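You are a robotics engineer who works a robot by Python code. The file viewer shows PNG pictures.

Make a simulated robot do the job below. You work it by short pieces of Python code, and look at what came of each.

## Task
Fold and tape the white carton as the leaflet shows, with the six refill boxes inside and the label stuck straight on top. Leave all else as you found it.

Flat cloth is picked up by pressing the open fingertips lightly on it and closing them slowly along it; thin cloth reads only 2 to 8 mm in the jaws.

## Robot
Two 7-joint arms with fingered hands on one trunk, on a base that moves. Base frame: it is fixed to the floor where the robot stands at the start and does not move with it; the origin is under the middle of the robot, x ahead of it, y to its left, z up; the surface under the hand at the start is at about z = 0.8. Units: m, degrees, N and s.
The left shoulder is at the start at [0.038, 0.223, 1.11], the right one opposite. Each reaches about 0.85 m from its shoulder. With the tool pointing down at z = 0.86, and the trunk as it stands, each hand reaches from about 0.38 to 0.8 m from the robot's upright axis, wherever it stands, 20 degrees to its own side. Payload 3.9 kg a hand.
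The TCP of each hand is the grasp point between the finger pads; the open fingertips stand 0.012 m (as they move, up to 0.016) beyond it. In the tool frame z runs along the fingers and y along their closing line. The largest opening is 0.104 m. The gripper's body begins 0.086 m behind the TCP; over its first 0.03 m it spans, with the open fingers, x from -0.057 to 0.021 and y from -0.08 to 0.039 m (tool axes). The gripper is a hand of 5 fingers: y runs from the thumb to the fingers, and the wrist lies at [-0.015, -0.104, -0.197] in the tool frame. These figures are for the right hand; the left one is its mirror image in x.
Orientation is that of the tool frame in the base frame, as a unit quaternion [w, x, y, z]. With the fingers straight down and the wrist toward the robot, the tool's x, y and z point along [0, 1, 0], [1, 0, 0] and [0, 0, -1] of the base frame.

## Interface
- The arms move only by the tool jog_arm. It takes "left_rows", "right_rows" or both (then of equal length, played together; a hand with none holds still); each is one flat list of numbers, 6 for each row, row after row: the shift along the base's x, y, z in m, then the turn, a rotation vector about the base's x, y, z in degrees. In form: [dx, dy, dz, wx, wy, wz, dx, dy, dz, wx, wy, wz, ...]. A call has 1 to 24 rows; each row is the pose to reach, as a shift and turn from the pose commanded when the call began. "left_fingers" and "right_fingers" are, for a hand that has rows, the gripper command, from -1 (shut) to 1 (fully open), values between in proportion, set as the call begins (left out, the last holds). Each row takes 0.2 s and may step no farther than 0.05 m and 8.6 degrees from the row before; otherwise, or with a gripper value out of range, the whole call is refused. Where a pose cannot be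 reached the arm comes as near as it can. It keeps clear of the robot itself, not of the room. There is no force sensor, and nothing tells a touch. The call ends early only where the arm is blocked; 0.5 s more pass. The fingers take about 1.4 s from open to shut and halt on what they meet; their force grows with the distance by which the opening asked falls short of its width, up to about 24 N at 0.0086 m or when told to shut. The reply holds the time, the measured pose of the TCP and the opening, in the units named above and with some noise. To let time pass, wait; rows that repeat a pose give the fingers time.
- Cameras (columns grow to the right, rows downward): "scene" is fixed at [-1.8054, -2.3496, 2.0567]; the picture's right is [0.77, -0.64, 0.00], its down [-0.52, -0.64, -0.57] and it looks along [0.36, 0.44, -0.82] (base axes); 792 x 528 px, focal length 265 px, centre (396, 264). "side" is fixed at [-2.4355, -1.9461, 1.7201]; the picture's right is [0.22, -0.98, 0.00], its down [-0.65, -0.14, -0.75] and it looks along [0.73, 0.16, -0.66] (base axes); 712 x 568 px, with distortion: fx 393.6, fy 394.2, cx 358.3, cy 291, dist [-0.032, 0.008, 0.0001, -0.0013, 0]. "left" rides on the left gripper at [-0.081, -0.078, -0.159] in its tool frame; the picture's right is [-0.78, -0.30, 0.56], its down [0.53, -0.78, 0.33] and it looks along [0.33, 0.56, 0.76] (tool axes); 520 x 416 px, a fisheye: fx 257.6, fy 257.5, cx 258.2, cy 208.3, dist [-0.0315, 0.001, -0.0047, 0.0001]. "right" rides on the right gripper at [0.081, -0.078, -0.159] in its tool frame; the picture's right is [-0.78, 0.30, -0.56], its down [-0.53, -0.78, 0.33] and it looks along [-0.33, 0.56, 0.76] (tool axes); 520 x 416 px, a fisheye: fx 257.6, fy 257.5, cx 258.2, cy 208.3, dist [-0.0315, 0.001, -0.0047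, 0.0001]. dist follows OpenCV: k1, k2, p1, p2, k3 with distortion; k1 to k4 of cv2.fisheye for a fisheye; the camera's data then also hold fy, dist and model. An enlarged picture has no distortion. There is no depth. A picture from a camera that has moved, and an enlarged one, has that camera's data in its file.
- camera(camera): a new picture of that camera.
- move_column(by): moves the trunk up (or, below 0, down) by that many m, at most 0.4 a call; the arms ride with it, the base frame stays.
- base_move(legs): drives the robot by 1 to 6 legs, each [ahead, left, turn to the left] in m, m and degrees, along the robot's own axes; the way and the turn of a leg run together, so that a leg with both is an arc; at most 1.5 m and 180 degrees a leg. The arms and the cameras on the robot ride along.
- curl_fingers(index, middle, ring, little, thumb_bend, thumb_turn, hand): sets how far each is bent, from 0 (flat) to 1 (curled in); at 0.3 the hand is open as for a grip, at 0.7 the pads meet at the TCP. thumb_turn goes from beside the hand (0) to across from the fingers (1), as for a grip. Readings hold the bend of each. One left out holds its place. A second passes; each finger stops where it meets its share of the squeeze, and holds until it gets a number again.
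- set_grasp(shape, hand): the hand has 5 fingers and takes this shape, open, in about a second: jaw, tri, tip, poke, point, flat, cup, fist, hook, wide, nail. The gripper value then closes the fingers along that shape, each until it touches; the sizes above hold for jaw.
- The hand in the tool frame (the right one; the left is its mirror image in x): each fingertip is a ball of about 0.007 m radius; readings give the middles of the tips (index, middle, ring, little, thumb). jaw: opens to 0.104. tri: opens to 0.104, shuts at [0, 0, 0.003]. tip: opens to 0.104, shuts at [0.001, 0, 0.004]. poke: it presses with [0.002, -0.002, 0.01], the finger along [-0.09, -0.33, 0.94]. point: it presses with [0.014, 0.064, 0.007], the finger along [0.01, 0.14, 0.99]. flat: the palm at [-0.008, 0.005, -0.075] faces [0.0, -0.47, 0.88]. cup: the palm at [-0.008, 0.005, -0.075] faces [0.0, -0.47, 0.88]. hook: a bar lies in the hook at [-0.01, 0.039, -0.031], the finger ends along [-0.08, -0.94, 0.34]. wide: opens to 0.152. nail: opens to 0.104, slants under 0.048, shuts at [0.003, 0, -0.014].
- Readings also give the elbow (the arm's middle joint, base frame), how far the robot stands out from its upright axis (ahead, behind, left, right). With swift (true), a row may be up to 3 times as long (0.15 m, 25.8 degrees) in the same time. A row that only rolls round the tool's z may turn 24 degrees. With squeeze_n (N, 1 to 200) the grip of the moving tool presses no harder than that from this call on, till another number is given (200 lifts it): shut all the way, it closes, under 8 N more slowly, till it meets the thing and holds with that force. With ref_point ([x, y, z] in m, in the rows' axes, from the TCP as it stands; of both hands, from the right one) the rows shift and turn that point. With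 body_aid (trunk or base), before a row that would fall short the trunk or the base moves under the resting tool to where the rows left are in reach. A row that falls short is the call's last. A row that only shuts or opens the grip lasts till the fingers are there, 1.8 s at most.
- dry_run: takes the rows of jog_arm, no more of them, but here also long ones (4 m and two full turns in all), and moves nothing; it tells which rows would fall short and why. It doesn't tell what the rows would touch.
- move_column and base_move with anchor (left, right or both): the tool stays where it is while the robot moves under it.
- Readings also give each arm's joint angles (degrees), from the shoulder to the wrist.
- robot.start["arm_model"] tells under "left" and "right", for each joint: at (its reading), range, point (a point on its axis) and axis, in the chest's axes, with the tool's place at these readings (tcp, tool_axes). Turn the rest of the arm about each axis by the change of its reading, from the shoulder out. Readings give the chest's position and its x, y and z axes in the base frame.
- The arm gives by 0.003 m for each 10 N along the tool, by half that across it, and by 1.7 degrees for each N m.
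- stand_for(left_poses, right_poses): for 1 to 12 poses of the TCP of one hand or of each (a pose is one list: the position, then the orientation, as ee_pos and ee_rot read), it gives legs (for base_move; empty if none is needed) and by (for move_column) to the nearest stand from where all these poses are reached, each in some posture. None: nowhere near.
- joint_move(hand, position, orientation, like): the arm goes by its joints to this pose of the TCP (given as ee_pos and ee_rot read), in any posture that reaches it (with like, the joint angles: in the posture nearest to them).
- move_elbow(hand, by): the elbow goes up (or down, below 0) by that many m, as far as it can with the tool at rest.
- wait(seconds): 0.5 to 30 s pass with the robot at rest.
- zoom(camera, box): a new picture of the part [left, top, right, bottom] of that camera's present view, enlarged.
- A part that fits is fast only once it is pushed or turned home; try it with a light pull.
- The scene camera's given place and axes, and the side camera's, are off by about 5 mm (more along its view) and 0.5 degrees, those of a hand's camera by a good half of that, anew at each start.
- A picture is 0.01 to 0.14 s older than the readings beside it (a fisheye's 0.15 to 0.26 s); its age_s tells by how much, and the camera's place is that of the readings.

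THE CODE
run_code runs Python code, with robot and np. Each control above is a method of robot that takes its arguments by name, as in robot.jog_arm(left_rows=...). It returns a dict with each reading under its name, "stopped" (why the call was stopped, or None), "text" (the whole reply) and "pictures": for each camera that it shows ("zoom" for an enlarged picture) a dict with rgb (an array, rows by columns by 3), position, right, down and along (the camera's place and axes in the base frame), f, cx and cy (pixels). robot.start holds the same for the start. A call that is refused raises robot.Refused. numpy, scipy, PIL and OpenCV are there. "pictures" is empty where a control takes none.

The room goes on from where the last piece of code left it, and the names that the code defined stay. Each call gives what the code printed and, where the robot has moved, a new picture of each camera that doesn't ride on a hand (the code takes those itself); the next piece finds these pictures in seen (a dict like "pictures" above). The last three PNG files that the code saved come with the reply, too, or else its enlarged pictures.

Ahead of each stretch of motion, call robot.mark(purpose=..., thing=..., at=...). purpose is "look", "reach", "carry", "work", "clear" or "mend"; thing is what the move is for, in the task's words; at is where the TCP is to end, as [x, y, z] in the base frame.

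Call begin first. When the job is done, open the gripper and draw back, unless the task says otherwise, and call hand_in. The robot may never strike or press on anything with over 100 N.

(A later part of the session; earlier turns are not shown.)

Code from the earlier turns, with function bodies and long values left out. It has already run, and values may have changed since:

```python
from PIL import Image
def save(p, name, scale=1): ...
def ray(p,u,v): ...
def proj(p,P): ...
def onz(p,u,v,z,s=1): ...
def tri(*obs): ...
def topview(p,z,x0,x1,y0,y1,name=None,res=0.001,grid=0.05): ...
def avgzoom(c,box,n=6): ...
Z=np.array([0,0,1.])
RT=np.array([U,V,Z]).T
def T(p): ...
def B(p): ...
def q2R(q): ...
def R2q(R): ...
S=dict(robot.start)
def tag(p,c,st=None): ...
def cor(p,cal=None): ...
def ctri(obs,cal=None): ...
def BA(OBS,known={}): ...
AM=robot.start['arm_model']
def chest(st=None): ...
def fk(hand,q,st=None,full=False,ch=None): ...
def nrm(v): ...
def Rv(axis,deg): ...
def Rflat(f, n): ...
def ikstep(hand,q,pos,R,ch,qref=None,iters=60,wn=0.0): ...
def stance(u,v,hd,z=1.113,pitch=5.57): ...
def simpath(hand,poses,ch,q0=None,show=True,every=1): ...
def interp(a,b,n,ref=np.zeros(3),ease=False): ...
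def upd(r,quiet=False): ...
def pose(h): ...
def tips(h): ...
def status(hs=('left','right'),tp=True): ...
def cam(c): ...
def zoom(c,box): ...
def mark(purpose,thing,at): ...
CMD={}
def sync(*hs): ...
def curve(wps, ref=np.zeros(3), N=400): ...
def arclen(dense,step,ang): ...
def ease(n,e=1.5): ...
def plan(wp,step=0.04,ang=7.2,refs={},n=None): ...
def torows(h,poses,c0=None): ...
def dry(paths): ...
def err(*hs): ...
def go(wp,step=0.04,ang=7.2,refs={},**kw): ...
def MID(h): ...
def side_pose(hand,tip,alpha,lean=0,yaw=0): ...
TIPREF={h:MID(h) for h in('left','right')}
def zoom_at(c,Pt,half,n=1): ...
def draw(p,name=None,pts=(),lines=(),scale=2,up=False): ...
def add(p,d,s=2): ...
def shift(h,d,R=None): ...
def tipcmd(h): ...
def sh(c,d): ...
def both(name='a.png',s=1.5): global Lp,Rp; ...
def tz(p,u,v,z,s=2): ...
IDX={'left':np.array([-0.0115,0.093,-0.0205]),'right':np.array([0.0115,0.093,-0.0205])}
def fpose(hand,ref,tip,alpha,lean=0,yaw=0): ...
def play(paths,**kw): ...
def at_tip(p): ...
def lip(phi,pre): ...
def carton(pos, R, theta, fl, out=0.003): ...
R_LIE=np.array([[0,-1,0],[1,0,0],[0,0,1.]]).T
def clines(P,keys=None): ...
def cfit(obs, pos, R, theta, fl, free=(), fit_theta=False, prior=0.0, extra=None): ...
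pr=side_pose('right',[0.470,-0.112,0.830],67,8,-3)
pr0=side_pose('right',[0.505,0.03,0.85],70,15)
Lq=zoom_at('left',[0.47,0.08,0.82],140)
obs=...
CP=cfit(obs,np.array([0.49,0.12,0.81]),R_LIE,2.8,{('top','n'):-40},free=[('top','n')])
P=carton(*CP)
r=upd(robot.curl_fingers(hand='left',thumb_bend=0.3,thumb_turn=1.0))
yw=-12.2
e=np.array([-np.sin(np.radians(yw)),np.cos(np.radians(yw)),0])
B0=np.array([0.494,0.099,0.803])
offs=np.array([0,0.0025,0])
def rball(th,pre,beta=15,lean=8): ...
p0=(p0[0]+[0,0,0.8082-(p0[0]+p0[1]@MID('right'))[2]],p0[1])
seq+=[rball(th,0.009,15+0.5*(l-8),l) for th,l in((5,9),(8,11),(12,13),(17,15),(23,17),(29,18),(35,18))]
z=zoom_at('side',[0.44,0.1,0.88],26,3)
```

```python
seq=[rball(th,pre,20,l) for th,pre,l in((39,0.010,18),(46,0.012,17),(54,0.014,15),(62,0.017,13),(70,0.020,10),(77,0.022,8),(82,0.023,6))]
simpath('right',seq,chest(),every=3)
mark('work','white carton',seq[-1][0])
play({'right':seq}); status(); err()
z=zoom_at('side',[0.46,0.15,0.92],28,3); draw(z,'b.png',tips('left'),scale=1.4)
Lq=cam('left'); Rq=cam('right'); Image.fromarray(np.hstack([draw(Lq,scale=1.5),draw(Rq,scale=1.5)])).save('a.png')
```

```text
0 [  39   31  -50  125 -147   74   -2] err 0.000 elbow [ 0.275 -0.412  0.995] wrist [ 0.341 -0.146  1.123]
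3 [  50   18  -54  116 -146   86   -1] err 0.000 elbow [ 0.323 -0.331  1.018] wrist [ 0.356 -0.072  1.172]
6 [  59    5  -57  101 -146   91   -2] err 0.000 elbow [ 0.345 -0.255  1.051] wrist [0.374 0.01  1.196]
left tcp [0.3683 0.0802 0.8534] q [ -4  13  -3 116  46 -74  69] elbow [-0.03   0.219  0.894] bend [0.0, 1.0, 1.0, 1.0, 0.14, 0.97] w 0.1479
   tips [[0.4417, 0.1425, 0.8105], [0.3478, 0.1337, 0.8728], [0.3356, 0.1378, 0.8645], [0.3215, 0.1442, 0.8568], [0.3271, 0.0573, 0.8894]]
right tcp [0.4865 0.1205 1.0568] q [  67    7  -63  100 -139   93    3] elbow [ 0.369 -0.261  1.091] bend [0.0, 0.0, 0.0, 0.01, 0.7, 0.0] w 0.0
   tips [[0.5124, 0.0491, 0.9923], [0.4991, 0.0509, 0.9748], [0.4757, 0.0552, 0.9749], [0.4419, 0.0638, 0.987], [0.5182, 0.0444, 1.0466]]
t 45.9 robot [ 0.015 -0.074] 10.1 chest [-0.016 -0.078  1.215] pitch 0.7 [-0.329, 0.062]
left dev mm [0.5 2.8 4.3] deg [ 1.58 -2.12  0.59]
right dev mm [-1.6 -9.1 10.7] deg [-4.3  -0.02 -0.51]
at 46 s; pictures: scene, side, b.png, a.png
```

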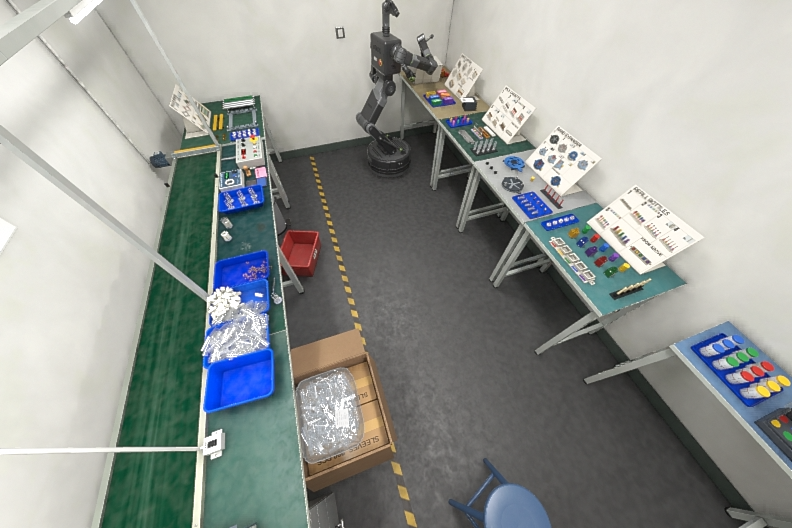

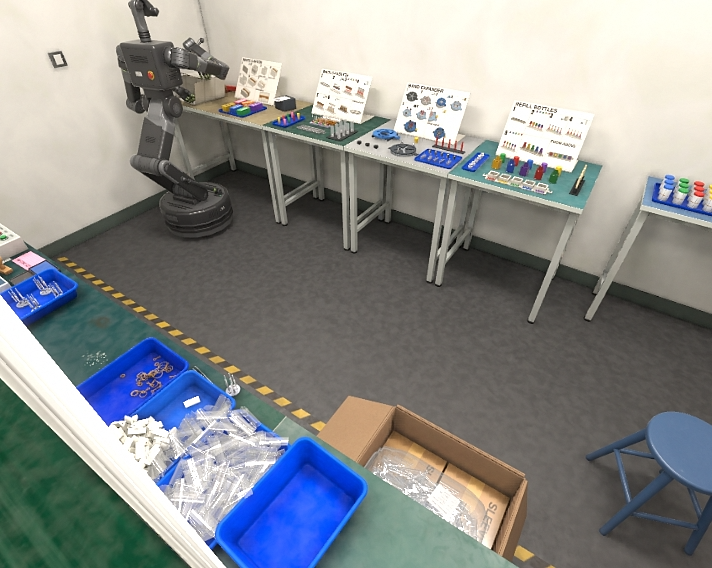

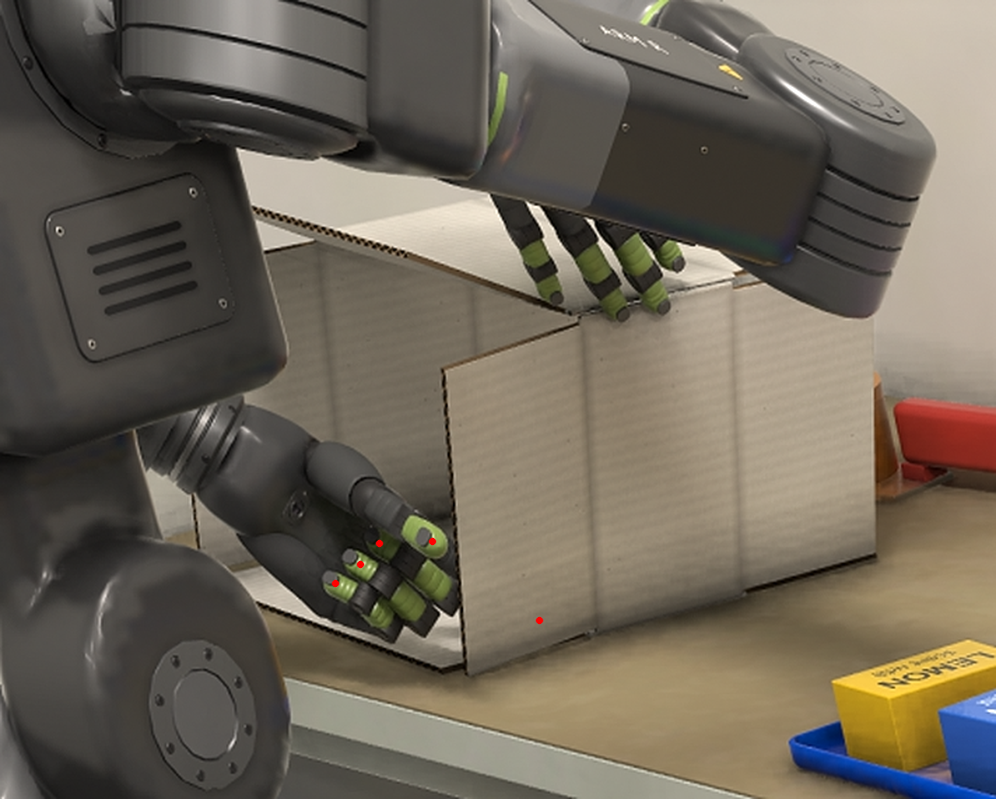

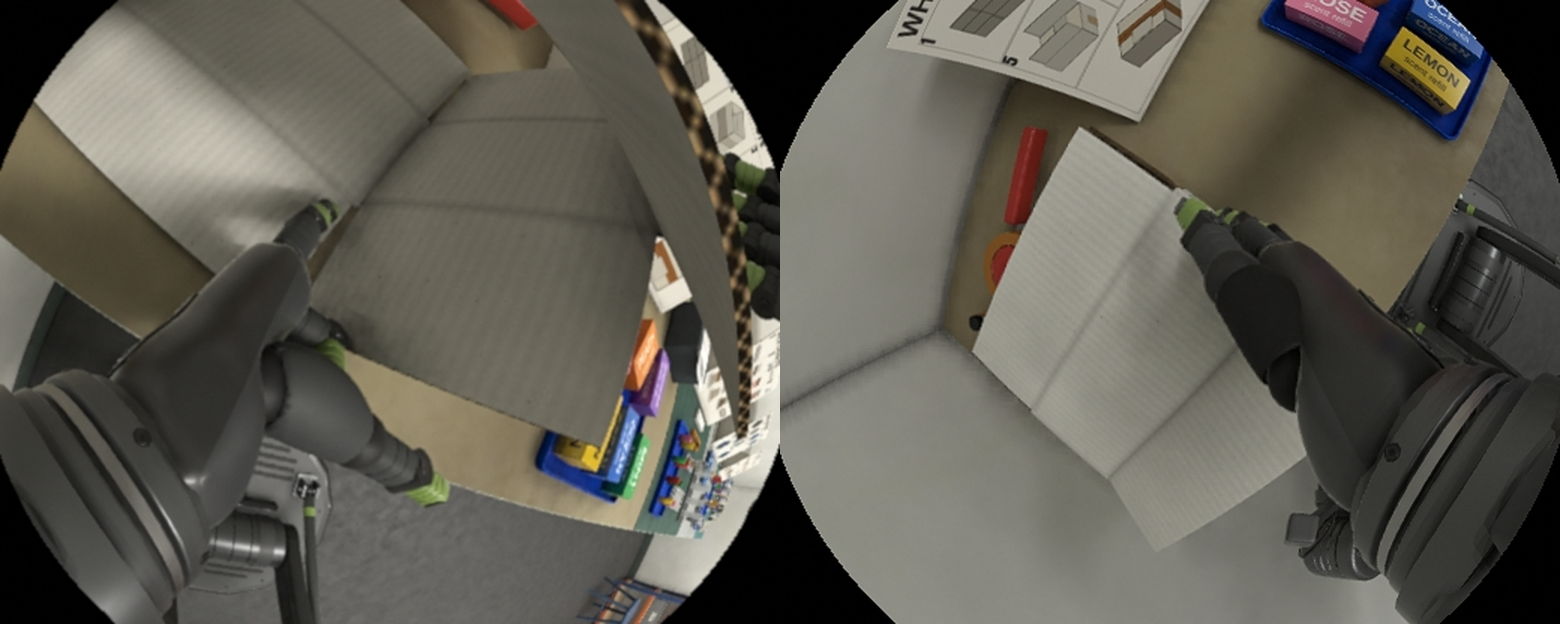

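```python
def rigid(c,center,dyaw,d,axis=Z):
    R=Rv(axis,dyaw); center=np.array(center,float); return (center+R@(c[0]-center)+np.array(d,float),R@c[1])
cL=CMD['left']; cR=shift('right',[0,-0.004,0.011])
Bm=np.array([0.504,0.097,0.8]); n=9; s=ease(n)[0]
pL=[cL,sh(cL,[0,0,-0.001])]+[rigid(sh(cL,[0,0,-0.001]),Bm,14*x,np.array([-0.004,-0.115,0])*x) for x in s]
pR=[shift('right',[0,-0.002,0.006]),cR]+[rigid(cR,Bm,14*x,np.array([-0.004,-0.115,0])*x) for x in s]
simpath('left',pL,chest(),every=10); simpath('right',pR,chest(),every=10)
mark('carry','white carton',pL[-1][0])
play({'left':pL,'right':pR}); status(); err()
z=zoom_at('side',[0.46,0.1,0.92],28,3); draw(z,'b.png',tips('left'),scale=1.4)
Lq=cam('left'); Rq=cam('right'); Image.fromarray(np.hstack([draw(Lq,scale=1.5),draw(Rq,scale=1.5)])).save('a.png')
```

```text
0 [ -3  13  -4 114  48 -76  69] err 0.000 elbow [-0.03   0.218  0.895] wrist [0.262 0.228 0.976]
10 [-12  -9 -21 118   8 -66  86] err 0.000 elbow [-0.057  0.081  0.897] wrist [0.234 0.05  0.975]
0 [  65    8  -63  101 -141   88    3] err 0.000 elbow [ 0.358 -0.269  1.08 ] wrist [0.374 0.008 1.202]
10 [  60   32  -54  116 -123   81  -17] err 0.000 elbow [ 0.336 -0.405  1.077] wrist [ 0.396 -0.138  1.207]
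left tcp [ 0.3741 -0.065   0.8531] q [ -2  10 -37 120   6 -64 112] elbow [-0.018  0.194  0.89 ] bend [0.0, 1.0, 1.0, 1.0, 0.14, 0.97] w 0.1495
   tips [[0.4312, 0.015, 0.8101], [0.3427, -0.0206, 0.8724], [0.3283, -0.0173, 0.8643], [0.313, -0.0146, 0.8567], [0.3398, -0.0976, 0.8889]]
right tcp [0.478  0.0028 1.0581] q [  63   34  -58  117 -121   80  -15] elbow [ 0.346 -0.415  1.091] bend [0.0, 0.0, 0.0, 0.0, 0.7, 0.0] w 0.0
   tips [[0.5198, -0.0559, 0.9894], [0.5036, -0.0559, 0.9702], [0.4806, -0.057, 0.9705], [0.4494, -0.061, 0.9844], [0.5276, -0.0622, 1.0433]]
t 48.7 robot [ 0.016 -0.074] 10.1 chest [-0.013 -0.078  1.214] pitch 0.9 [-0.329, 0.062]
left dev mm [1.5 4.9 5. ] deg [ 2.32 -1.73  0.82]
right dev mm [ 0.3 -3.2  1. ] deg [-0.82 -0.12  0.05]
at 49 s; pictures: scene, side, b.png, a.png
```

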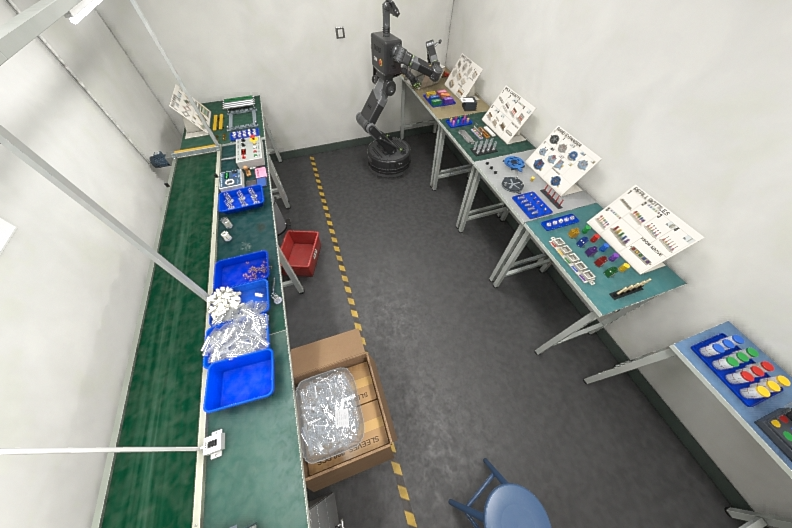

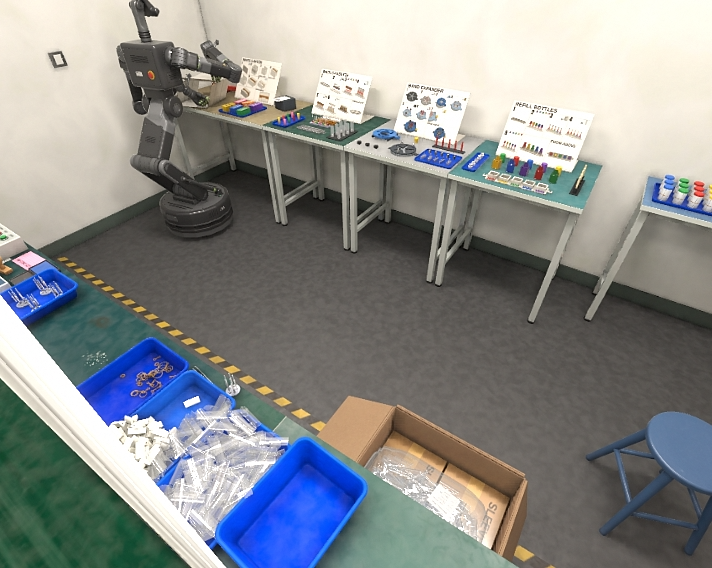

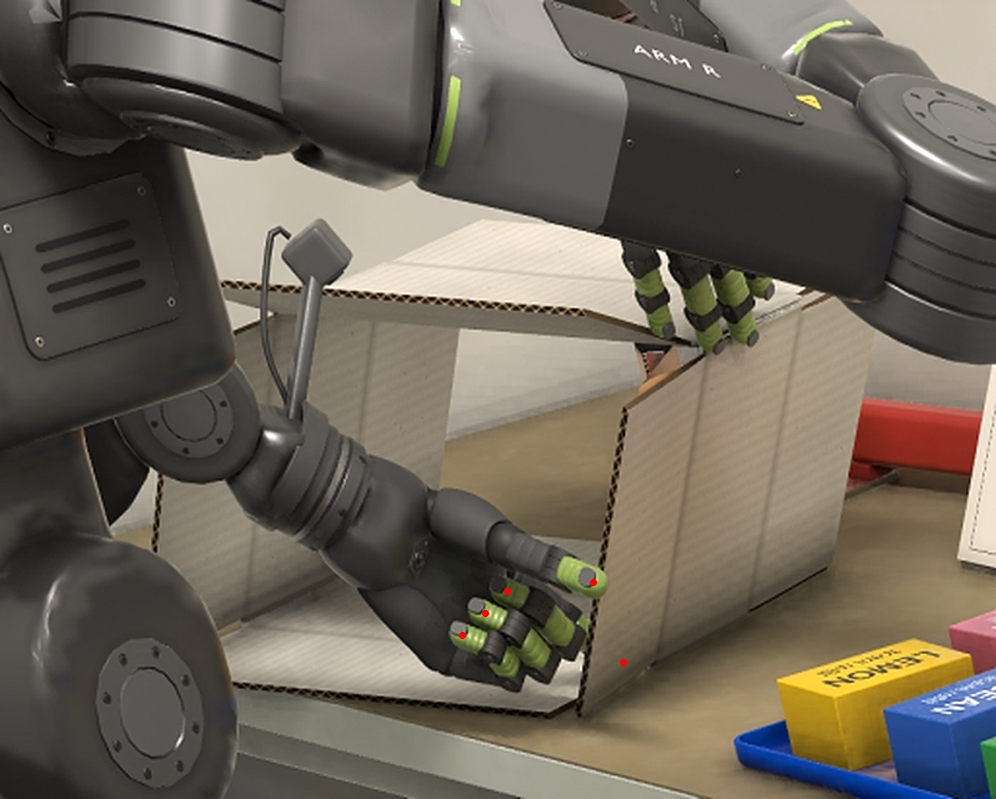

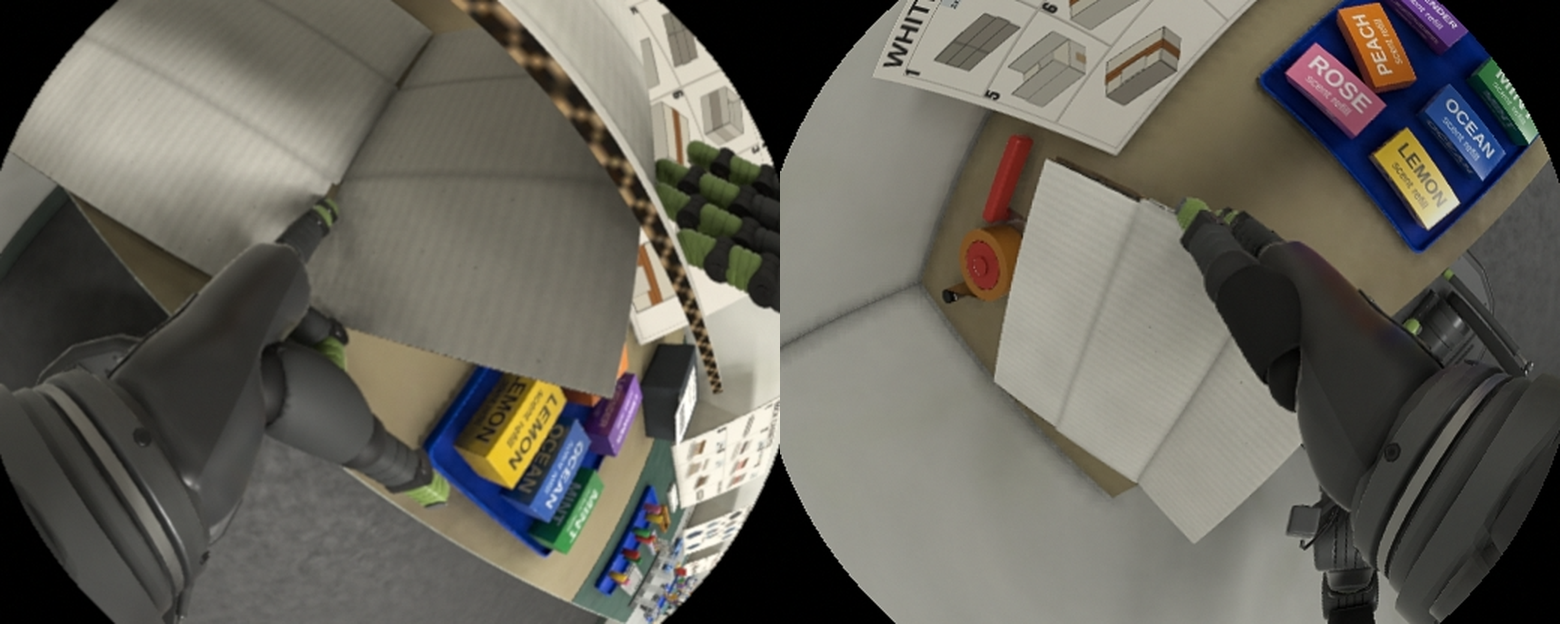

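```python
obs=[(Rq,1046-780,158,1.5,'topf',1),(Rq,993-780,381,1.5,'topf',2),(Rq,1194-780,544,1.5,'topn',2),(Rq,1139-780,483,1.5,'top',1),(Rq,1057-780,428,1.5,'top',2),
(z,625,408,1.4,'rightn',2),(z,580,716,1.4,'rightn',1),(z,826,571,1.4,'rightf',1),(z,583,311,1.4,'topn',1),(z,546,718,1.4,'botn',2),(z,481,221,1.4,'topf',2),(Lq,612,396,1.5,'rightn',2),(Lq,431,33,1.5,'botf',2)]
CP=cfit(obs,np.array([0.48,0.1,0.89]),R_LIE,80,{('top','n'):-38},free=[('top','n'),('right','n')],fit_theta=True)
P=carton(*CP)
for k in('top','topn','botn','bot','right','left'): print(k,P[k].round(3).tolist())
p,R=pose('left'); print('left cam',p+R@[-0.081,-0.078,-0.159])
```

```text
res mm [3.1 2.8 0.8 2.3 2.2 0.6 1.3 3.9 0.9 1.1 0.6 0.7 1.8]
pos [0.4758 0.1272 0.8845] rot vs guess [ 0.1 -0.2 16.7] theta 64.4 {('top', 'n'): np.float64(-22.3), ('right', 'n'): np.float64(-6.2)}
top [[0.474, -0.049, 0.969], [0.4, 0.198, 0.969], [0.499, 0.228, 0.97], [0.574, -0.019, 0.969]]
topn [[0.474, -0.046, 0.969], [0.395, -0.07, 1.002], [0.323, 0.172, 1.002], [0.401, 0.196, 0.969]]
botn [[0.379, 0.271, 0.8], [0.294, 0.246, 0.799], [0.366, 0.004, 0.799], [0.451, 0.029, 0.799]]
bot [[0.378, 0.274, 0.8], [0.452, 0.026, 0.799], [0.552, 0.056, 0.8], [0.478, 0.304, 0.8]]
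right [[0.457, 0.025, 0.801], [0.479, -0.051, 0.965], [0.571, -0.023, 0.965], [0.549, 0.052, 0.802]]
left [[0.403, 0.202, 0.967], [0.381, 0.278, 0.804], [0.473, 0.305, 0.804], [0.495, 0.23, 0.968]]
left cam [0.3283 0.0302 1.0167]
at 49 s; pictures: none, as the robot has not moved
```

```python
def swivel_set(hand,p,R,ch,n=36):
    # all postures for a pose, by elbow angle; returns list of (q, elbow, wrist)
    rng=np.array(AM[hand]['range']); keep=AM[hand]['range']; out=[]
    AM[hand]['range']=[[-400,400]]*3+[[2,160]]+[[-400,400]]*3
    try:
        q0=np.array([30,25,-10,100,40,-80,50.])
        q,e=ikstep(hand,q0,B(p),RT@R,ch,iters=200)
        if e>1e-3: return []
        for sgn in(1,-1):
            qq=q.copy(); prev=None
            for i in range(n):
                pp,Rt,P,AX=fk(hand,qq,full=True,ch=ch); J=np.vstack([np.cross(AX,pp-P).T,0.25*AX.T]); nv=np.linalg.svd(J)[2][-1]
                nv=nv*(np.sign(nv@prev) if prev is not None else sgn*np.sign(nv[1]+1e-9)); prev=nv
                out.append((sgn*i,qq.copy(),T(P[3]),T(P[5])))
                qq,e=ikstep(hand,qq+nv*8,B(p),RT@R,ch)
    finally: AM[hand]['range']=keep
    res=[]
    for i,q,el,w in sorted(out,key=lambda t:t[0]):
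        for flip in(0,1):
            qq=q.copy()
            if flip: qq[4]+=180; qq[5]*=-1; qq[6]+=180
            qq=(qq+180)%360-180
            m=np.minimum(qq-rng[:,0],rng[:,1]-qq).min()
            if m>0: res.append((qq,el,w,m))
    return res
def show_sw(hand,p,R,ch=None,k=4):
    res=swivel_set(hand,p,R,ch or chest())
    if not res: print('  none'); return
    for br in(-1,1):
        rr=[r for r in res if np.sign(r[0][5])==br]
        for r in [rr[i] for i in np.unique(np.linspace(0,len(rr)-1,k).astype(int))] if rr else []:
            print('  ',np.round(r[0]).astype(int),'el',r[1].round(2),'m %.0f'%r[3])
cc=np.array([0.465,0.165,0.891]); yw=16.7; e1=np.array([np.sin(np.radians(yw)),-np.cos(np.radians(yw)),0]); e2=np.array([np.cos(np.radians(yw)),np.sin(np.radians(yw)),0])
for h,sg in(('right',1),('left',-1)):
    for a,c in((5,cc),(50,cc+[0,-0.03,0.07]),(95,cc+[0.0,-0.05,0.05])):
        p,R=side_pose(h,c+sg*0.138*e1,a,0,yw); print(h,a,'wrist',(p+R@[0,-0.104,-0.197]).round(3)); show_sw(h,p,R)
```

```text
right 5 wrist [ 0.272 -0.1    0.935]
   [-15 -20 -13 107  49 -28  21] el [-0.02 -0.19  0.91] m 3
   [ -6   2 -31 107   3 -15  87] el [ 0.04 -0.3   0.89] m 25
   [ 10  20 -54 107 -47 -27 158] el [ 0.14 -0.37  0.91] m 14
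   [  78   12 -138  107  -36  -81 -137] el [ 0.38 -0.29  1.13] m 9
   [ -15  -20  -13  107 -131   28 -159] el [-0.02 -0.19  0.91] m 3
   [ -1  10 -39 107 155  17 -56] el [ 0.08 -0.33  0.89] m 9
   [ 32  28 -80 107 127  45   4] el [ 0.24 -0.4   0.96] m 37
   [  78   12 -138  107  144   81   43] el [ 0.38 -0.29  1.13] m 9
right 50 wrist [ 0.375 -0.099  1.176]
   [  23  -20  -13  118    6 -103   93] el [ 0.17 -0.15  0.94] m 3
   [ 41  16 -42 118  34 -87 134] el [ 0.29 -0.33  0.98] m 26
   [ 85  34 -93 118  47 -55 171] el [ 0.37 -0.4   1.19] m 1
   [ 130    9 -146  118   14  -23 -115] el [ 0.33 -0.28  1.41] m 1
   [  27   -7  -22  118 -163  100  -72] el [ 0.21 -0.21  0.93] m 1
   [  51   24  -54  118 -140   79  -35] el [ 0.32 -0.37  1.03] m 24
   [  98   32 -107  118 -133   47    2] el [ 0.37 -0.39  1.25] m 26
   [ 129   11 -144  118 -161   24   59] el [ 0.33 -0.29  1.4 ] m 3
right 95 wrist [ 0.564 -0.062  1.202]
   [  58   -1  -25   71   53 -115  128] el [ 0.34 -0.23  1.05] m 0
   [ 72  14 -59  71  85 -94 136] el [ 0.38 -0.3   1.12] m 21
   [  95   19 -100   71  119  -70  131] el [ 0.39 -0.32  1.24] m 41
   [ 115    9 -137   71  159  -55  111] el [ 0.37 -0.27  1.33] m 5
   [  58   -1  -25   71 -127  115  -52] el [ 0.34 -0.23  1.05] m 0
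   [ 75  16 -64  71 -91  91 -44] el [ 0.38 -0.31  1.13] m 24
   [  98   18 -105   71  -56   67  -51] el [ 0.39 -0.32  1.25] m 41
   [ 118    5 -145   71  -10   53  -75] el [ 0.36 -0.25  1.35] m 2
left 5 wrist [0.158 0.28  0.936]
   [ -7 -22  41 117  70 -65  11] el [-0.02  0.03  0.91] m 1
   [-25  32  -3 117  84  -3  35] el [-0.14  0.3   0.95] m 27
   [-25  35  -4 117   7   0 114] el [-0.14  0.31  0.96] m 27
   [ -24   38   -7  117  -86   -4 -151] el [-0.14  0.33  0.97] m 21
   [  -7  -22   41  117 -110   65 -169] el [-0.02  0.03  0.91] m 1
   [ -25   30   -1  117  -94    5 -148] el [-0.14  0.29  0.95] m 24
   [ -25   35   -4  117 -162    0  -77] el [-0.14  0.31  0.96] m 2
   [-24  38  -7 117  94   4  29] el [-0.14  0.33  0.97] m 27
left 50 wrist [0.262 0.281 1.177]
   [131 -21 147 131 -56 -69 -26] el [0.25 0.08 1.4 ] m 0
   [ 17  49  -9 131  54 -78 128] el [0.02 0.4  1.01] m 13
   [ 65  77 -71 131  57 -48 151] el [0.02 0.47 1.18] m 13
   [ 130   69 -145  131   50  -31  170] el [0.04 0.46 1.28] m 2
   [131 -21 147 131 124  69 154] el [0.25 0.08 1.4 ] m 0
   [  17   49   -9  131 -126   78  -52] el [0.02 0.4  1.01] m 13
   [  65   77  -71  131 -123   48  -29] el [0.02 0.47 1.18] m 13
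   [ 130   69 -145  131 -130   31  -10] el [0.04 0.46 1.28] m 2
left 95 wrist [0.451 0.318 1.202]
   [ 124  -15  145   88 -114  -73   47] el [0.27 0.12 1.37] m 2
   [ 60  43 -43  89  88 -99 135] el [0.17 0.4  1.1 ] m 16
   [ 93  52 -95  88 113 -74 130] el [0.16 0.43 1.22] m 41
   [ 122   41 -143   88  146  -54  113] el [0.17 0.39 1.33] m 4
   [ 124  -15  145   88   66   73 -133] el [0.27 0.12 1.37] m 2
   [ 60  43 -43  89 -92  99 -45] el [0.17 0.4  1.1 ] m 16
   [ 93  52 -95  88 -67  74 -50] el [0.16 0.43 1.22] m 41
   [ 122   41 -143   88  -34   54  -67] el [0.17 0.39 1.33] m 4
at 49 s; pictures: none, as the robot has not moved
```

```python
def gunpose(roller,psi,yaw,ga=0.22,gb=0.053):
    m=Rv(Z,yaw)@np.array([0,1.,0]); s,c=np.sin(np.radians(psi)),np.cos(np.radians(psi))
    a=-s*m-c*Z; b=-c*m+s*Z; cc_=np.cross(a,b); R=np.array([a,-b,-cc_]).T
    return np.array(roller)-ga*a+gb*b,R
def down(p,yaw,tilt=0): return np.array(p,float),Rv(Z,yaw)@Rv([0,1,0],-tilt)@np.array([[0,1,0],[1,0,0],[0,0,-1.]]).T
ch=stance(-0.01,-0.03,22,1.215,0.8); yw=22; m=Rv(Z,yw)@np.array([0,1.,0]); c=np.array([0.5,0.1,0.995])
for nm,ro,psi in(('start',c-0.145*m-0.055*Z,-30),('mid',c+0.012*Z,20),('end',c+0.145*m-0.055*Z,60)):
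    p,R=gunpose(ro,psi,yw); print(nm,p.round(3),'wrist',(p+R@[-0.015,-0.104,-0.197]).round(3)); show_sw('right',p,R,ch,3)
print('gun pick'); show_sw('right',*down([0.772,0.14,0.825],11),stance(0.12,0.02,22,1.215,0.8),3)
print('box pick'); show_sw('right',*down([0.43,-0.27,0.825],90),stance(-0.01,-0.1,0,1.215,0.8),3)
```

```text
start [ 0.613 -0.179  1.104] wrist [ 0.467 -0.343  1.065]
   [  49  -12   76  107   64 -111 -132] el [ 0.32 -0.09  1.  ] m 4
   [ -14   73    0  107 -142  -31  148] el [ 0.22 -0.51  1.12] m 22
   [ 117   87 -146  107 -113  -48  128] el [ 0.26 -0.51  1.21] m 1
   [  49  -12   76  107 -116  111   48] el [ 0.32 -0.09  1.  ] m 4
   [-12  64   6 107  15  26 -14] el [ 0.21 -0.5   1.07] m 37
   [ 117   87 -146  107   67   48  -52] el [ 0.26 -0.51  1.21] m 1
mid [0.49  0.124 1.232] wrist [ 0.343 -0.036  1.282]
   [  40  -22   -7  130   13  -97 -120] el [ 0.25 -0.03  0.99] m 1
   [ 84  41 -68 130  33 -60 -44] el [ 0.42 -0.31  1.19] m 14
   [ 153   20 -147  130   -5  -39   45] el [ 0.3  -0.26  1.48] m 0
   [  41  -12  -12  130 -162   94   70] el [ 0.29 -0.07  0.99] m 2
   [  71   36  -53  130 -147   66  124] el [ 0.42 -0.29  1.13] m 14
   [ 123   42 -111  130 -157   44  171] el [ 0.39 -0.33  1.35] m 1
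end [0.384 0.387 1.096] wrist [0.216 0.277 1.193]
   [ 63 -22 -69  79   3 -86 -85] el [0.3  0.01 1.08] m 1
   [ 87 -18 -90  79  28 -79 -61] el [0.35 0.   1.19] m 5
   [ 111  -23 -112   79   51  -63  -41] el [0.31 0.01 1.31] m 0
   [  79  -18  -83   79 -160   82  111] el [0.34 0.   1.15] m 4
   [  95  -18  -98   79 -144   74  126] el [0.34 0.   1.23] m 5
   [ 111  -23 -112   79 -129   63  139] el [0.31 0.01 1.31] m 0
gun pick
   [ 39 -23  18  66 -32 -63   5] el [0.38 0.02 0.99] m 0
   [ 52  16 -55  66  19 -68  54] el [ 0.51 -0.15  1.02] m 39
   [  96    8 -146   66   68  -34   98] el [ 0.55 -0.08  1.23] m 1
   [  39  -20   13   66  151   64 -172] el [0.39 0.   0.98] m 0
   [  69   22  -89   66 -142   59 -108] el [ 0.55 -0.16  1.1 ] m 22
   [  96    8 -146   66 -112   34  -82] el [ 0.55 -0.08  1.23] m 1
box pick
   [  22    2    7   93   40 -113  -80] el [ 0.16 -0.34  0.92] m 2
   [ 47  48 -63  93  93 -62 -59] el [ 0.2  -0.55  1.06] m 51
   [ 101   38 -144   93  161  -27  -96] el [ 0.29 -0.51  1.24] m 3
   [  22    2    7   93 -140  113  100] el [ 0.16 -0.34  0.92] m 2
   [ 51  49 -69  93 -84  59 120] el [ 0.21 -0.56  1.07] m 51
   [ 102   36 -147   93  -13   26   79] el [ 0.3  -0.51  1.25] m 0
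at 49 s; pictures: none, as the robot has not moved
```

```python
Bm=np.array([0.502,0.041,0.803]); cR=CMD['right']; tm=tips('right')[1:3].mean(0); tc=tipcmd('right'); print(tm,tc)
rel=tm-Bm; s0,h0,w0=rel@e1,rel[2],rel@e2; r0=np.hypot(s0,h0); a0=np.degrees(np.arctan2(h0,s0)); print(r0,a0,w0)
def rb(a,pre,yaw,lean=6):
    p=Bm+w0*e2+(r0-pre)*(np.cos(np.radians(a))*e1+np.sin(np.radians(a))*Z)+np.array([0,0.0025,0])
    return side_pose('right',p,67,lean,yaw)
seq=[rb(a0+2,0.003,3),rb(a0+6,0.006,6),rb(a0+12,0.008,10),rb(a0+18,0.008,13),rb(a0+22,0.008,15)]
mark('work','white carton',seq[-1][0])
play({'right':seq}); status(); err()
z=zoom_at('side',[0.46,0.1,0.92],28,3); draw(z,'b.png',tips('left'),scale=1.4)
```

```text
[ 0.4921 -0.0565  0.9704] [ 0.4911 -0.0497  0.9695]
0.19026962393372737 61.58869472957044 -0.037482145192995565
left tcp [ 0.3741 -0.0677  0.8508] q [ -2  10 -37 120   6 -64 113] elbow [-0.023  0.19   0.886] bend [0.0, 1.0, 1.0, 1.0, 0.14, 0.97] w 0.1472
   tips [[0.4297, 0.0095, 0.8073], [0.3425, -0.0233, 0.8697], [0.3279, -0.0203, 0.8618], [0.3125, -0.0179, 0.8543], [0.3405, -0.1001, 0.8874]]
right tcp [0.4458 0.0611 1.0744] q [  67   26  -59  112 -115   79  -24] elbow [ 0.366 -0.369  1.1  ] bend [0.0, 0.0, 0.0, 0.01, 0.7, 0.0] w 0.0
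   tips [[0.5003, 0.0137, 1.0058], [0.4847, 0.0101, 0.9865], [0.4609, 0.0044, 0.9878], [0.4313, -0.0053, 1.0013], [0.509, 0.0092, 1.0597]]
t 50.3 robot [ 0.016 -0.074] 10.1 chest [-0.013 -0.078  1.214] pitch 0.9 [-0.329, 0.062]
left dev mm [1.5 2.2 2.7] deg [ 1.49 -1.16  1.45]
right dev mm [-0.4 -3.3  2.7] deg [-0.57 -0.63  0.01]
at 50 s; pictures: scene, side, b.png
```

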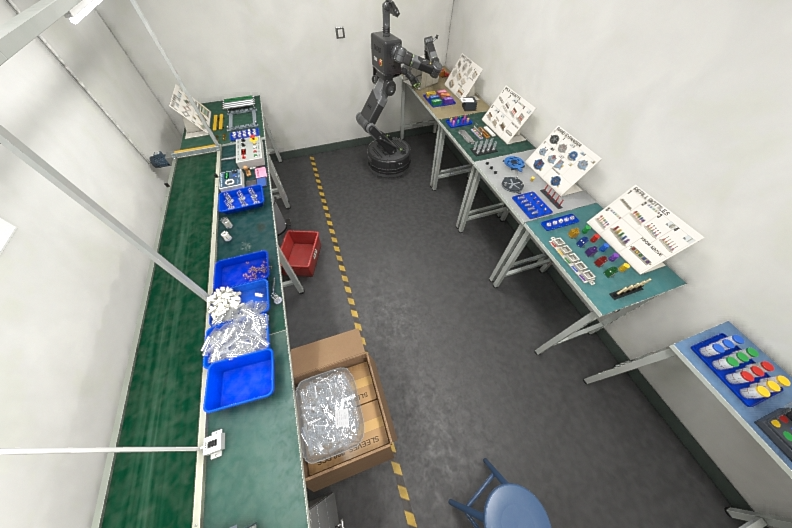

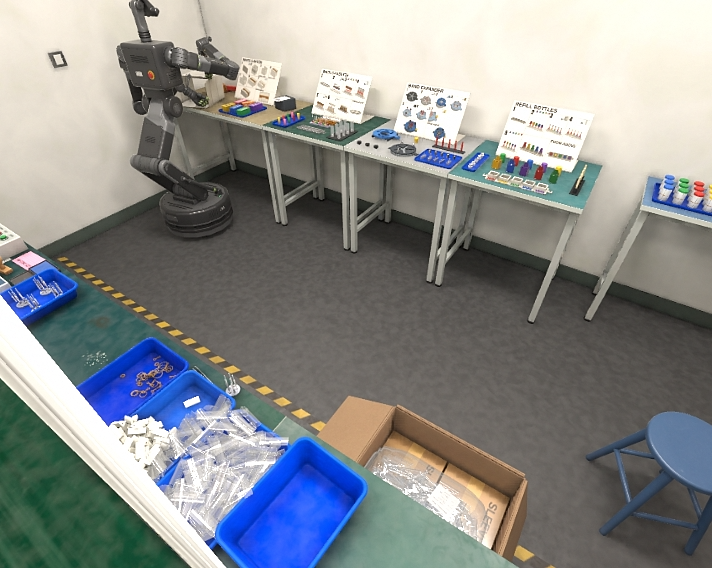

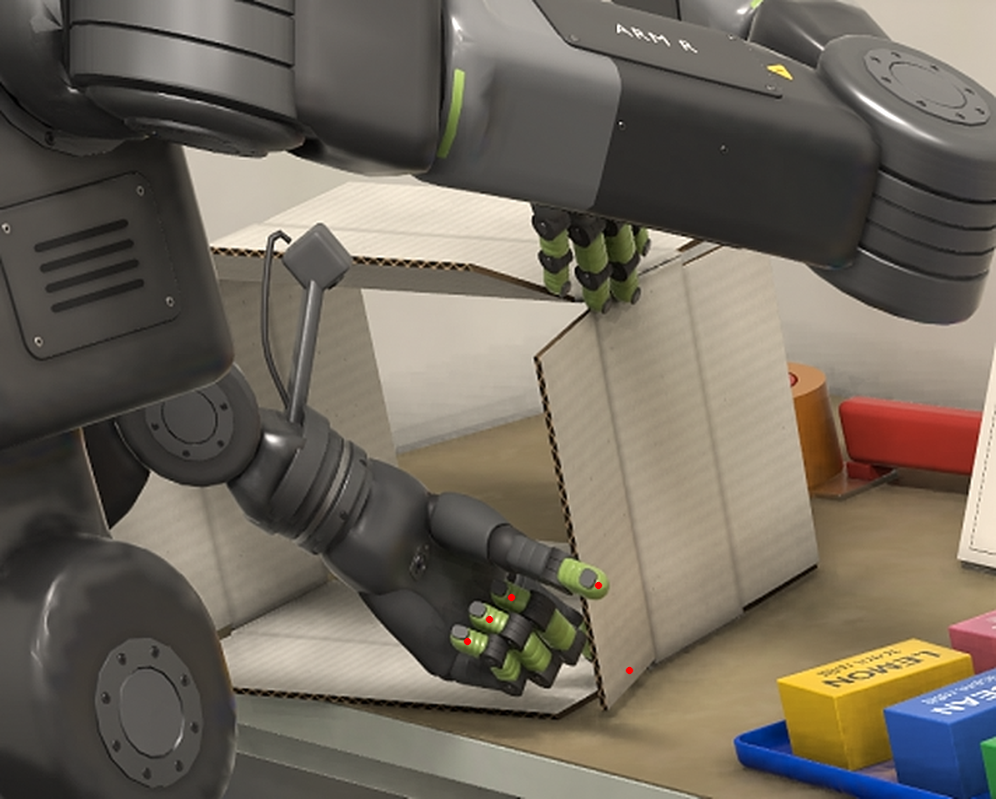

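```python
cen=np.array([0.465,0.165,0.0])
tgt=cen-0.066*e2+0.005*e1
pl1=fpose('left',IDX['left'],[0.424,0.025,0.826],47,0,2); pl2=fpose('left',IDX['left'],tgt+[0,0.0,0.826]+0.02*e1,46,0,6); pl3=fpose('left',IDX['left'],tgt+[0,0,0.803],46,0,6)
mark('work','white carton',pl3[0])
play({'right':[rb(a0+22,0.012,15)]})
go({'left':[pl1,pl2,pl3]},step=0.025,refs=IDX)
status(); err()
z=zoom_at('side',[0.46,0.1,0.92],28,3); draw(z,'b.png',tips('left'),scale=1.4)
Rq=zoom_at('right',[0.46,0.2,0.98],150); draw(Rq,'a.png',scale=1.6)
```

```text
left tcp [0.3512 0.0729 0.851 ] q [-10  32 -23 126  24 -52 111] elbow [-0.074  0.306  0.934] bend [0.01, 1.0, 1.0, 1.0, 0.14, 0.97] w 0.1416
   tips [[0.4058, 0.1457, 0.8113], [0.316, 0.1172, 0.8688], [0.3025, 0.1181, 0.8603], [0.2872, 0.1198, 0.8523], [0.3179, 0.0391, 0.8866]]
right tcp [0.4464 0.0642 1.0681] q [  66   26  -60  112 -116   78  -24] elbow [ 0.359 -0.371  1.098] bend [0.0, 0.0, 0.0, 0.0, 0.7, 0.0] w 0.0
   tips [[0.5005, 0.0174, 0.9988], [0.4844, 0.0135, 0.9795], [0.4609, 0.0078, 0.9809], [0.4324, -0.0023, 0.994], [0.5093, 0.0123, 1.0527]]
t 54.2 robot [ 0.016 -0.075] 10.1 chest [-0.012 -0.078  1.215] pitch 0.8 [-0.329, 0.062]
left dev mm [-0.2 -0.7  3.9] deg [ 1.24 -0.92  0.14]
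right dev mm [ 0.3 -0.6  0.4] deg [ 0.01 -0.43 -0.13]
at 54 s; pictures: scene, side, b.png, a.png
```

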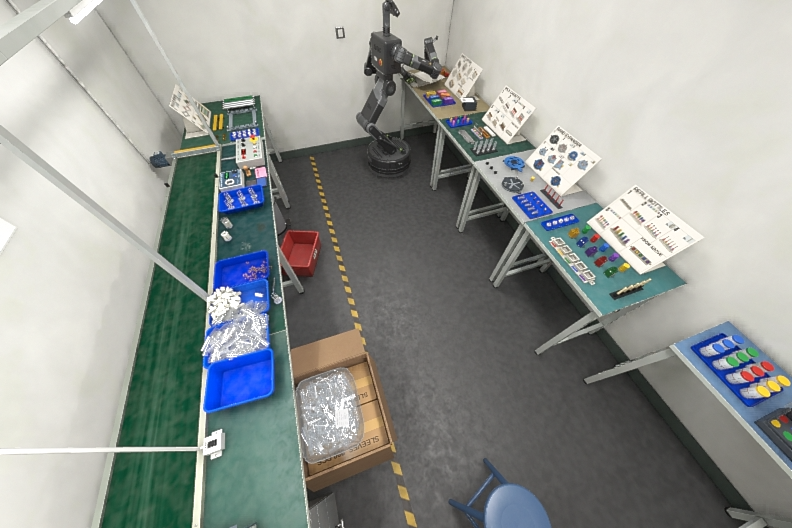

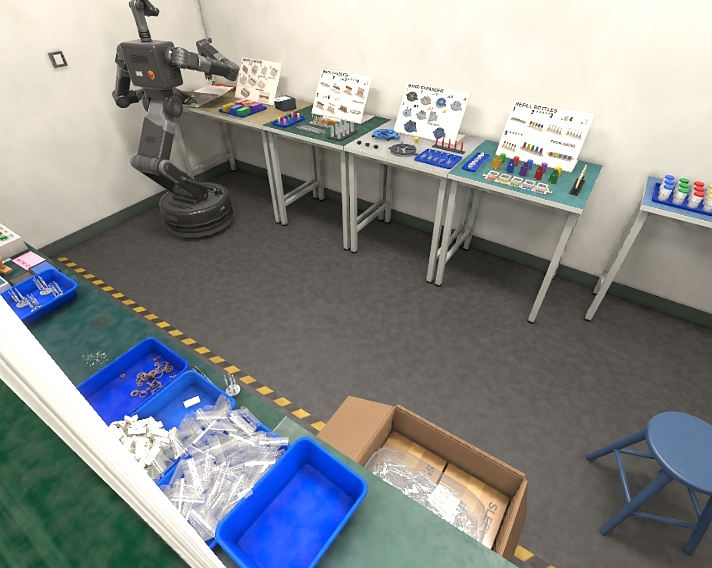

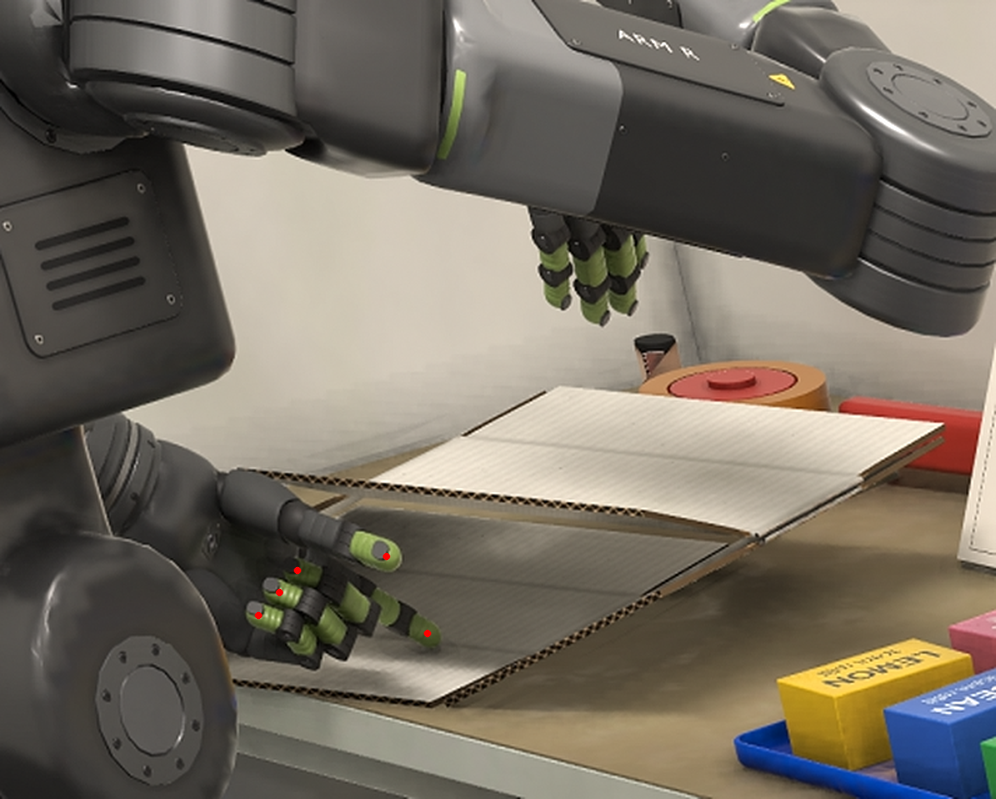

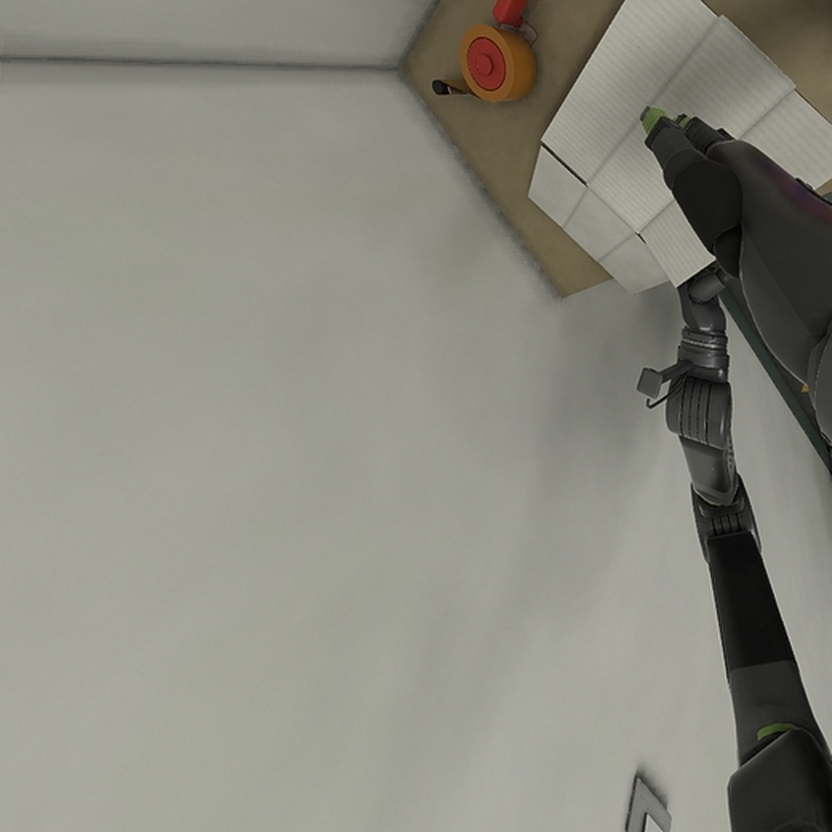

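```python
Lq=cam('left'); Rq=cam('right'); Image.fromarray(np.hstack([draw(Lq,scale=1.5),draw(Rq,scale=1.5)])).save('a.png')
zq=zoom_at('scene',[0.47,0.08,0.85],22,4); draw(zq,'b.png',scale=1.2)
```

```text
at 54 s; pictures: a.png, b.png
```

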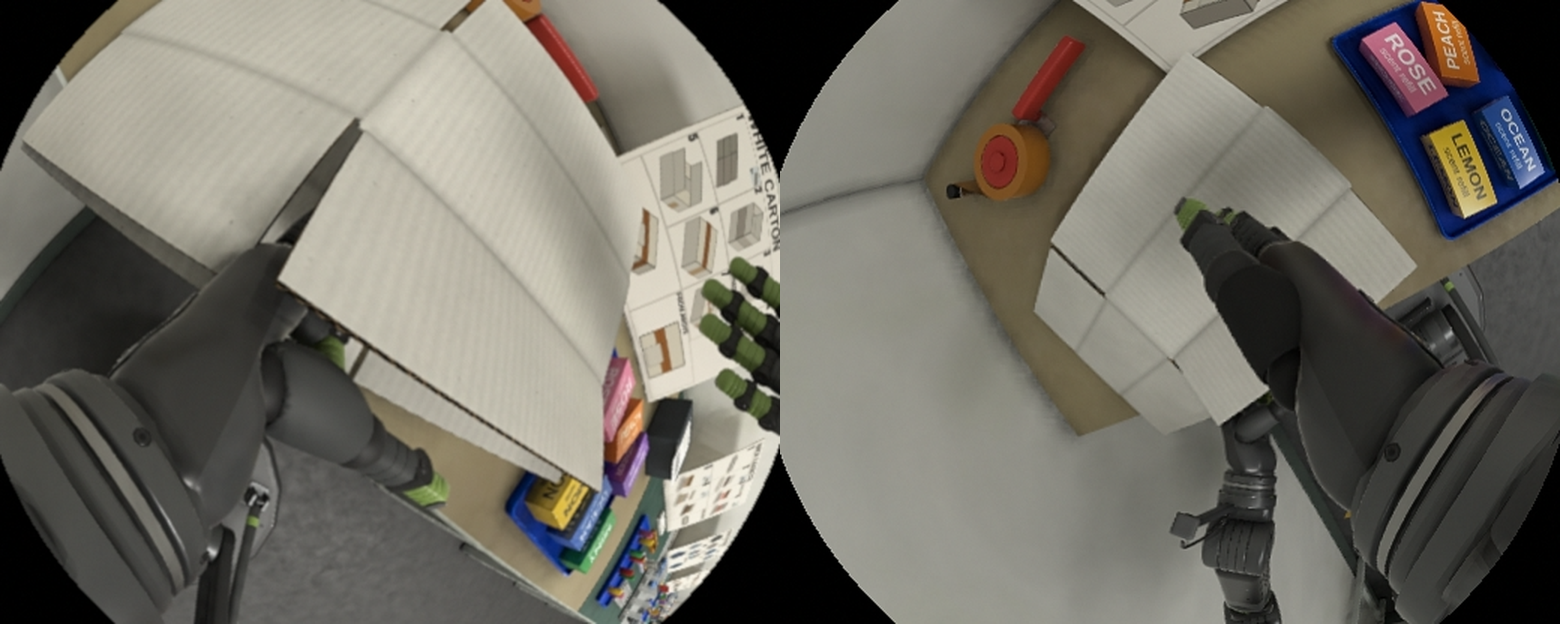

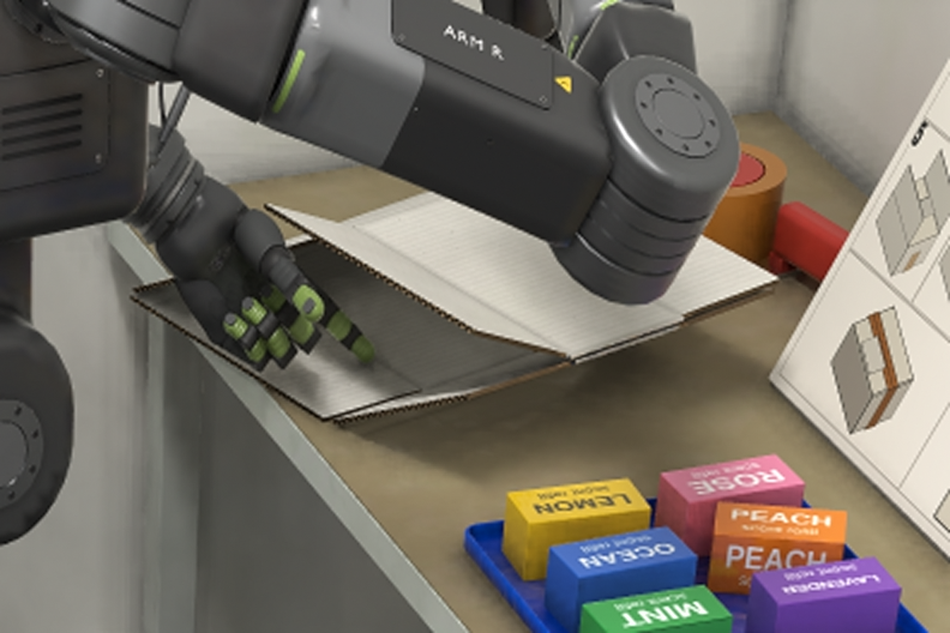

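```python
obs=[(Rq,1188-780,52,1.5,'topf',1),(Rq,1051-780,243,1.5,'topf',2),(Rq,1219-780,424,1.5,'topn',2),(Rq,1415-780,267,1.5,'topn',1),(Rq,1033-780,310,1.5,'leftf',2),(Rq,1167-780,435,1.5,'leftn',2),(Rq,1266-780,105,1.5,'top',3),
(Lq,23,139,1.5,'leftn',2),(Lq,279,277,1.5,'topn',2),(Lq,604,490,1.5,'topn',1),(zq,266,205,1.2,'topn',2),(zq,474,329,1.2,'topn',1),(zq,776,279,1.2,'topf',1),(zq,326,420,1.2,'botn',2),(zq,469,398,1.2,'rightn',2),(z,943,423,1.4,'topf',1),(z,430,706,1.4,'botn',2)]
CP=cfit(obs,np.array([0.48,0.1,0.84]),R_LIE,25,{('top','n'):-22},free=[('top','n'),('right','n')],fit_theta=True)
P=carton(*CP)
for k in('top','topn','botn','bot','right','left'): print(k,P[k].round(3).tolist())
```

```text
res mm [0.5 2.9 1.5 2.8 4.4 4.2 1.2 2.7 1.9 2.5 0.2 2.  1.8 2.7 1.1 1.1 1.7]
pos [0.4683 0.1495 0.8423] rot vs guess [-0.  -2.3 14.7] theta 23.2 {('top', 'n'): np.float64(-23.0), ('right', 'n'): np.float64(0.0)}
top [[0.47, -0.07, 0.88], [0.405, 0.18, 0.879], [0.505, 0.207, 0.883], [0.571, -0.043, 0.884]]
topn [[0.47, -0.066, 0.88], [0.39, -0.087, 0.911], [0.326, 0.157, 0.91], [0.406, 0.178, 0.879]]
botn [[0.366, 0.339, 0.8], [0.281, 0.317, 0.797], [0.345, 0.073, 0.798], [0.43, 0.095, 0.802]]
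bot [[0.366, 0.342, 0.8], [0.431, 0.092, 0.802], [0.532, 0.119, 0.806], [0.466, 0.369, 0.805]]
right [[0.435, 0.092, 0.802], [0.475, -0.07, 0.875], [0.568, -0.045, 0.878], [0.528, 0.116, 0.806]]
left [[0.408, 0.183, 0.879], [0.369, 0.344, 0.806], [0.462, 0.369, 0.81], [0.501, 0.207, 0.883]]
at 54 s; pictures: none, as the robot has not moved
```

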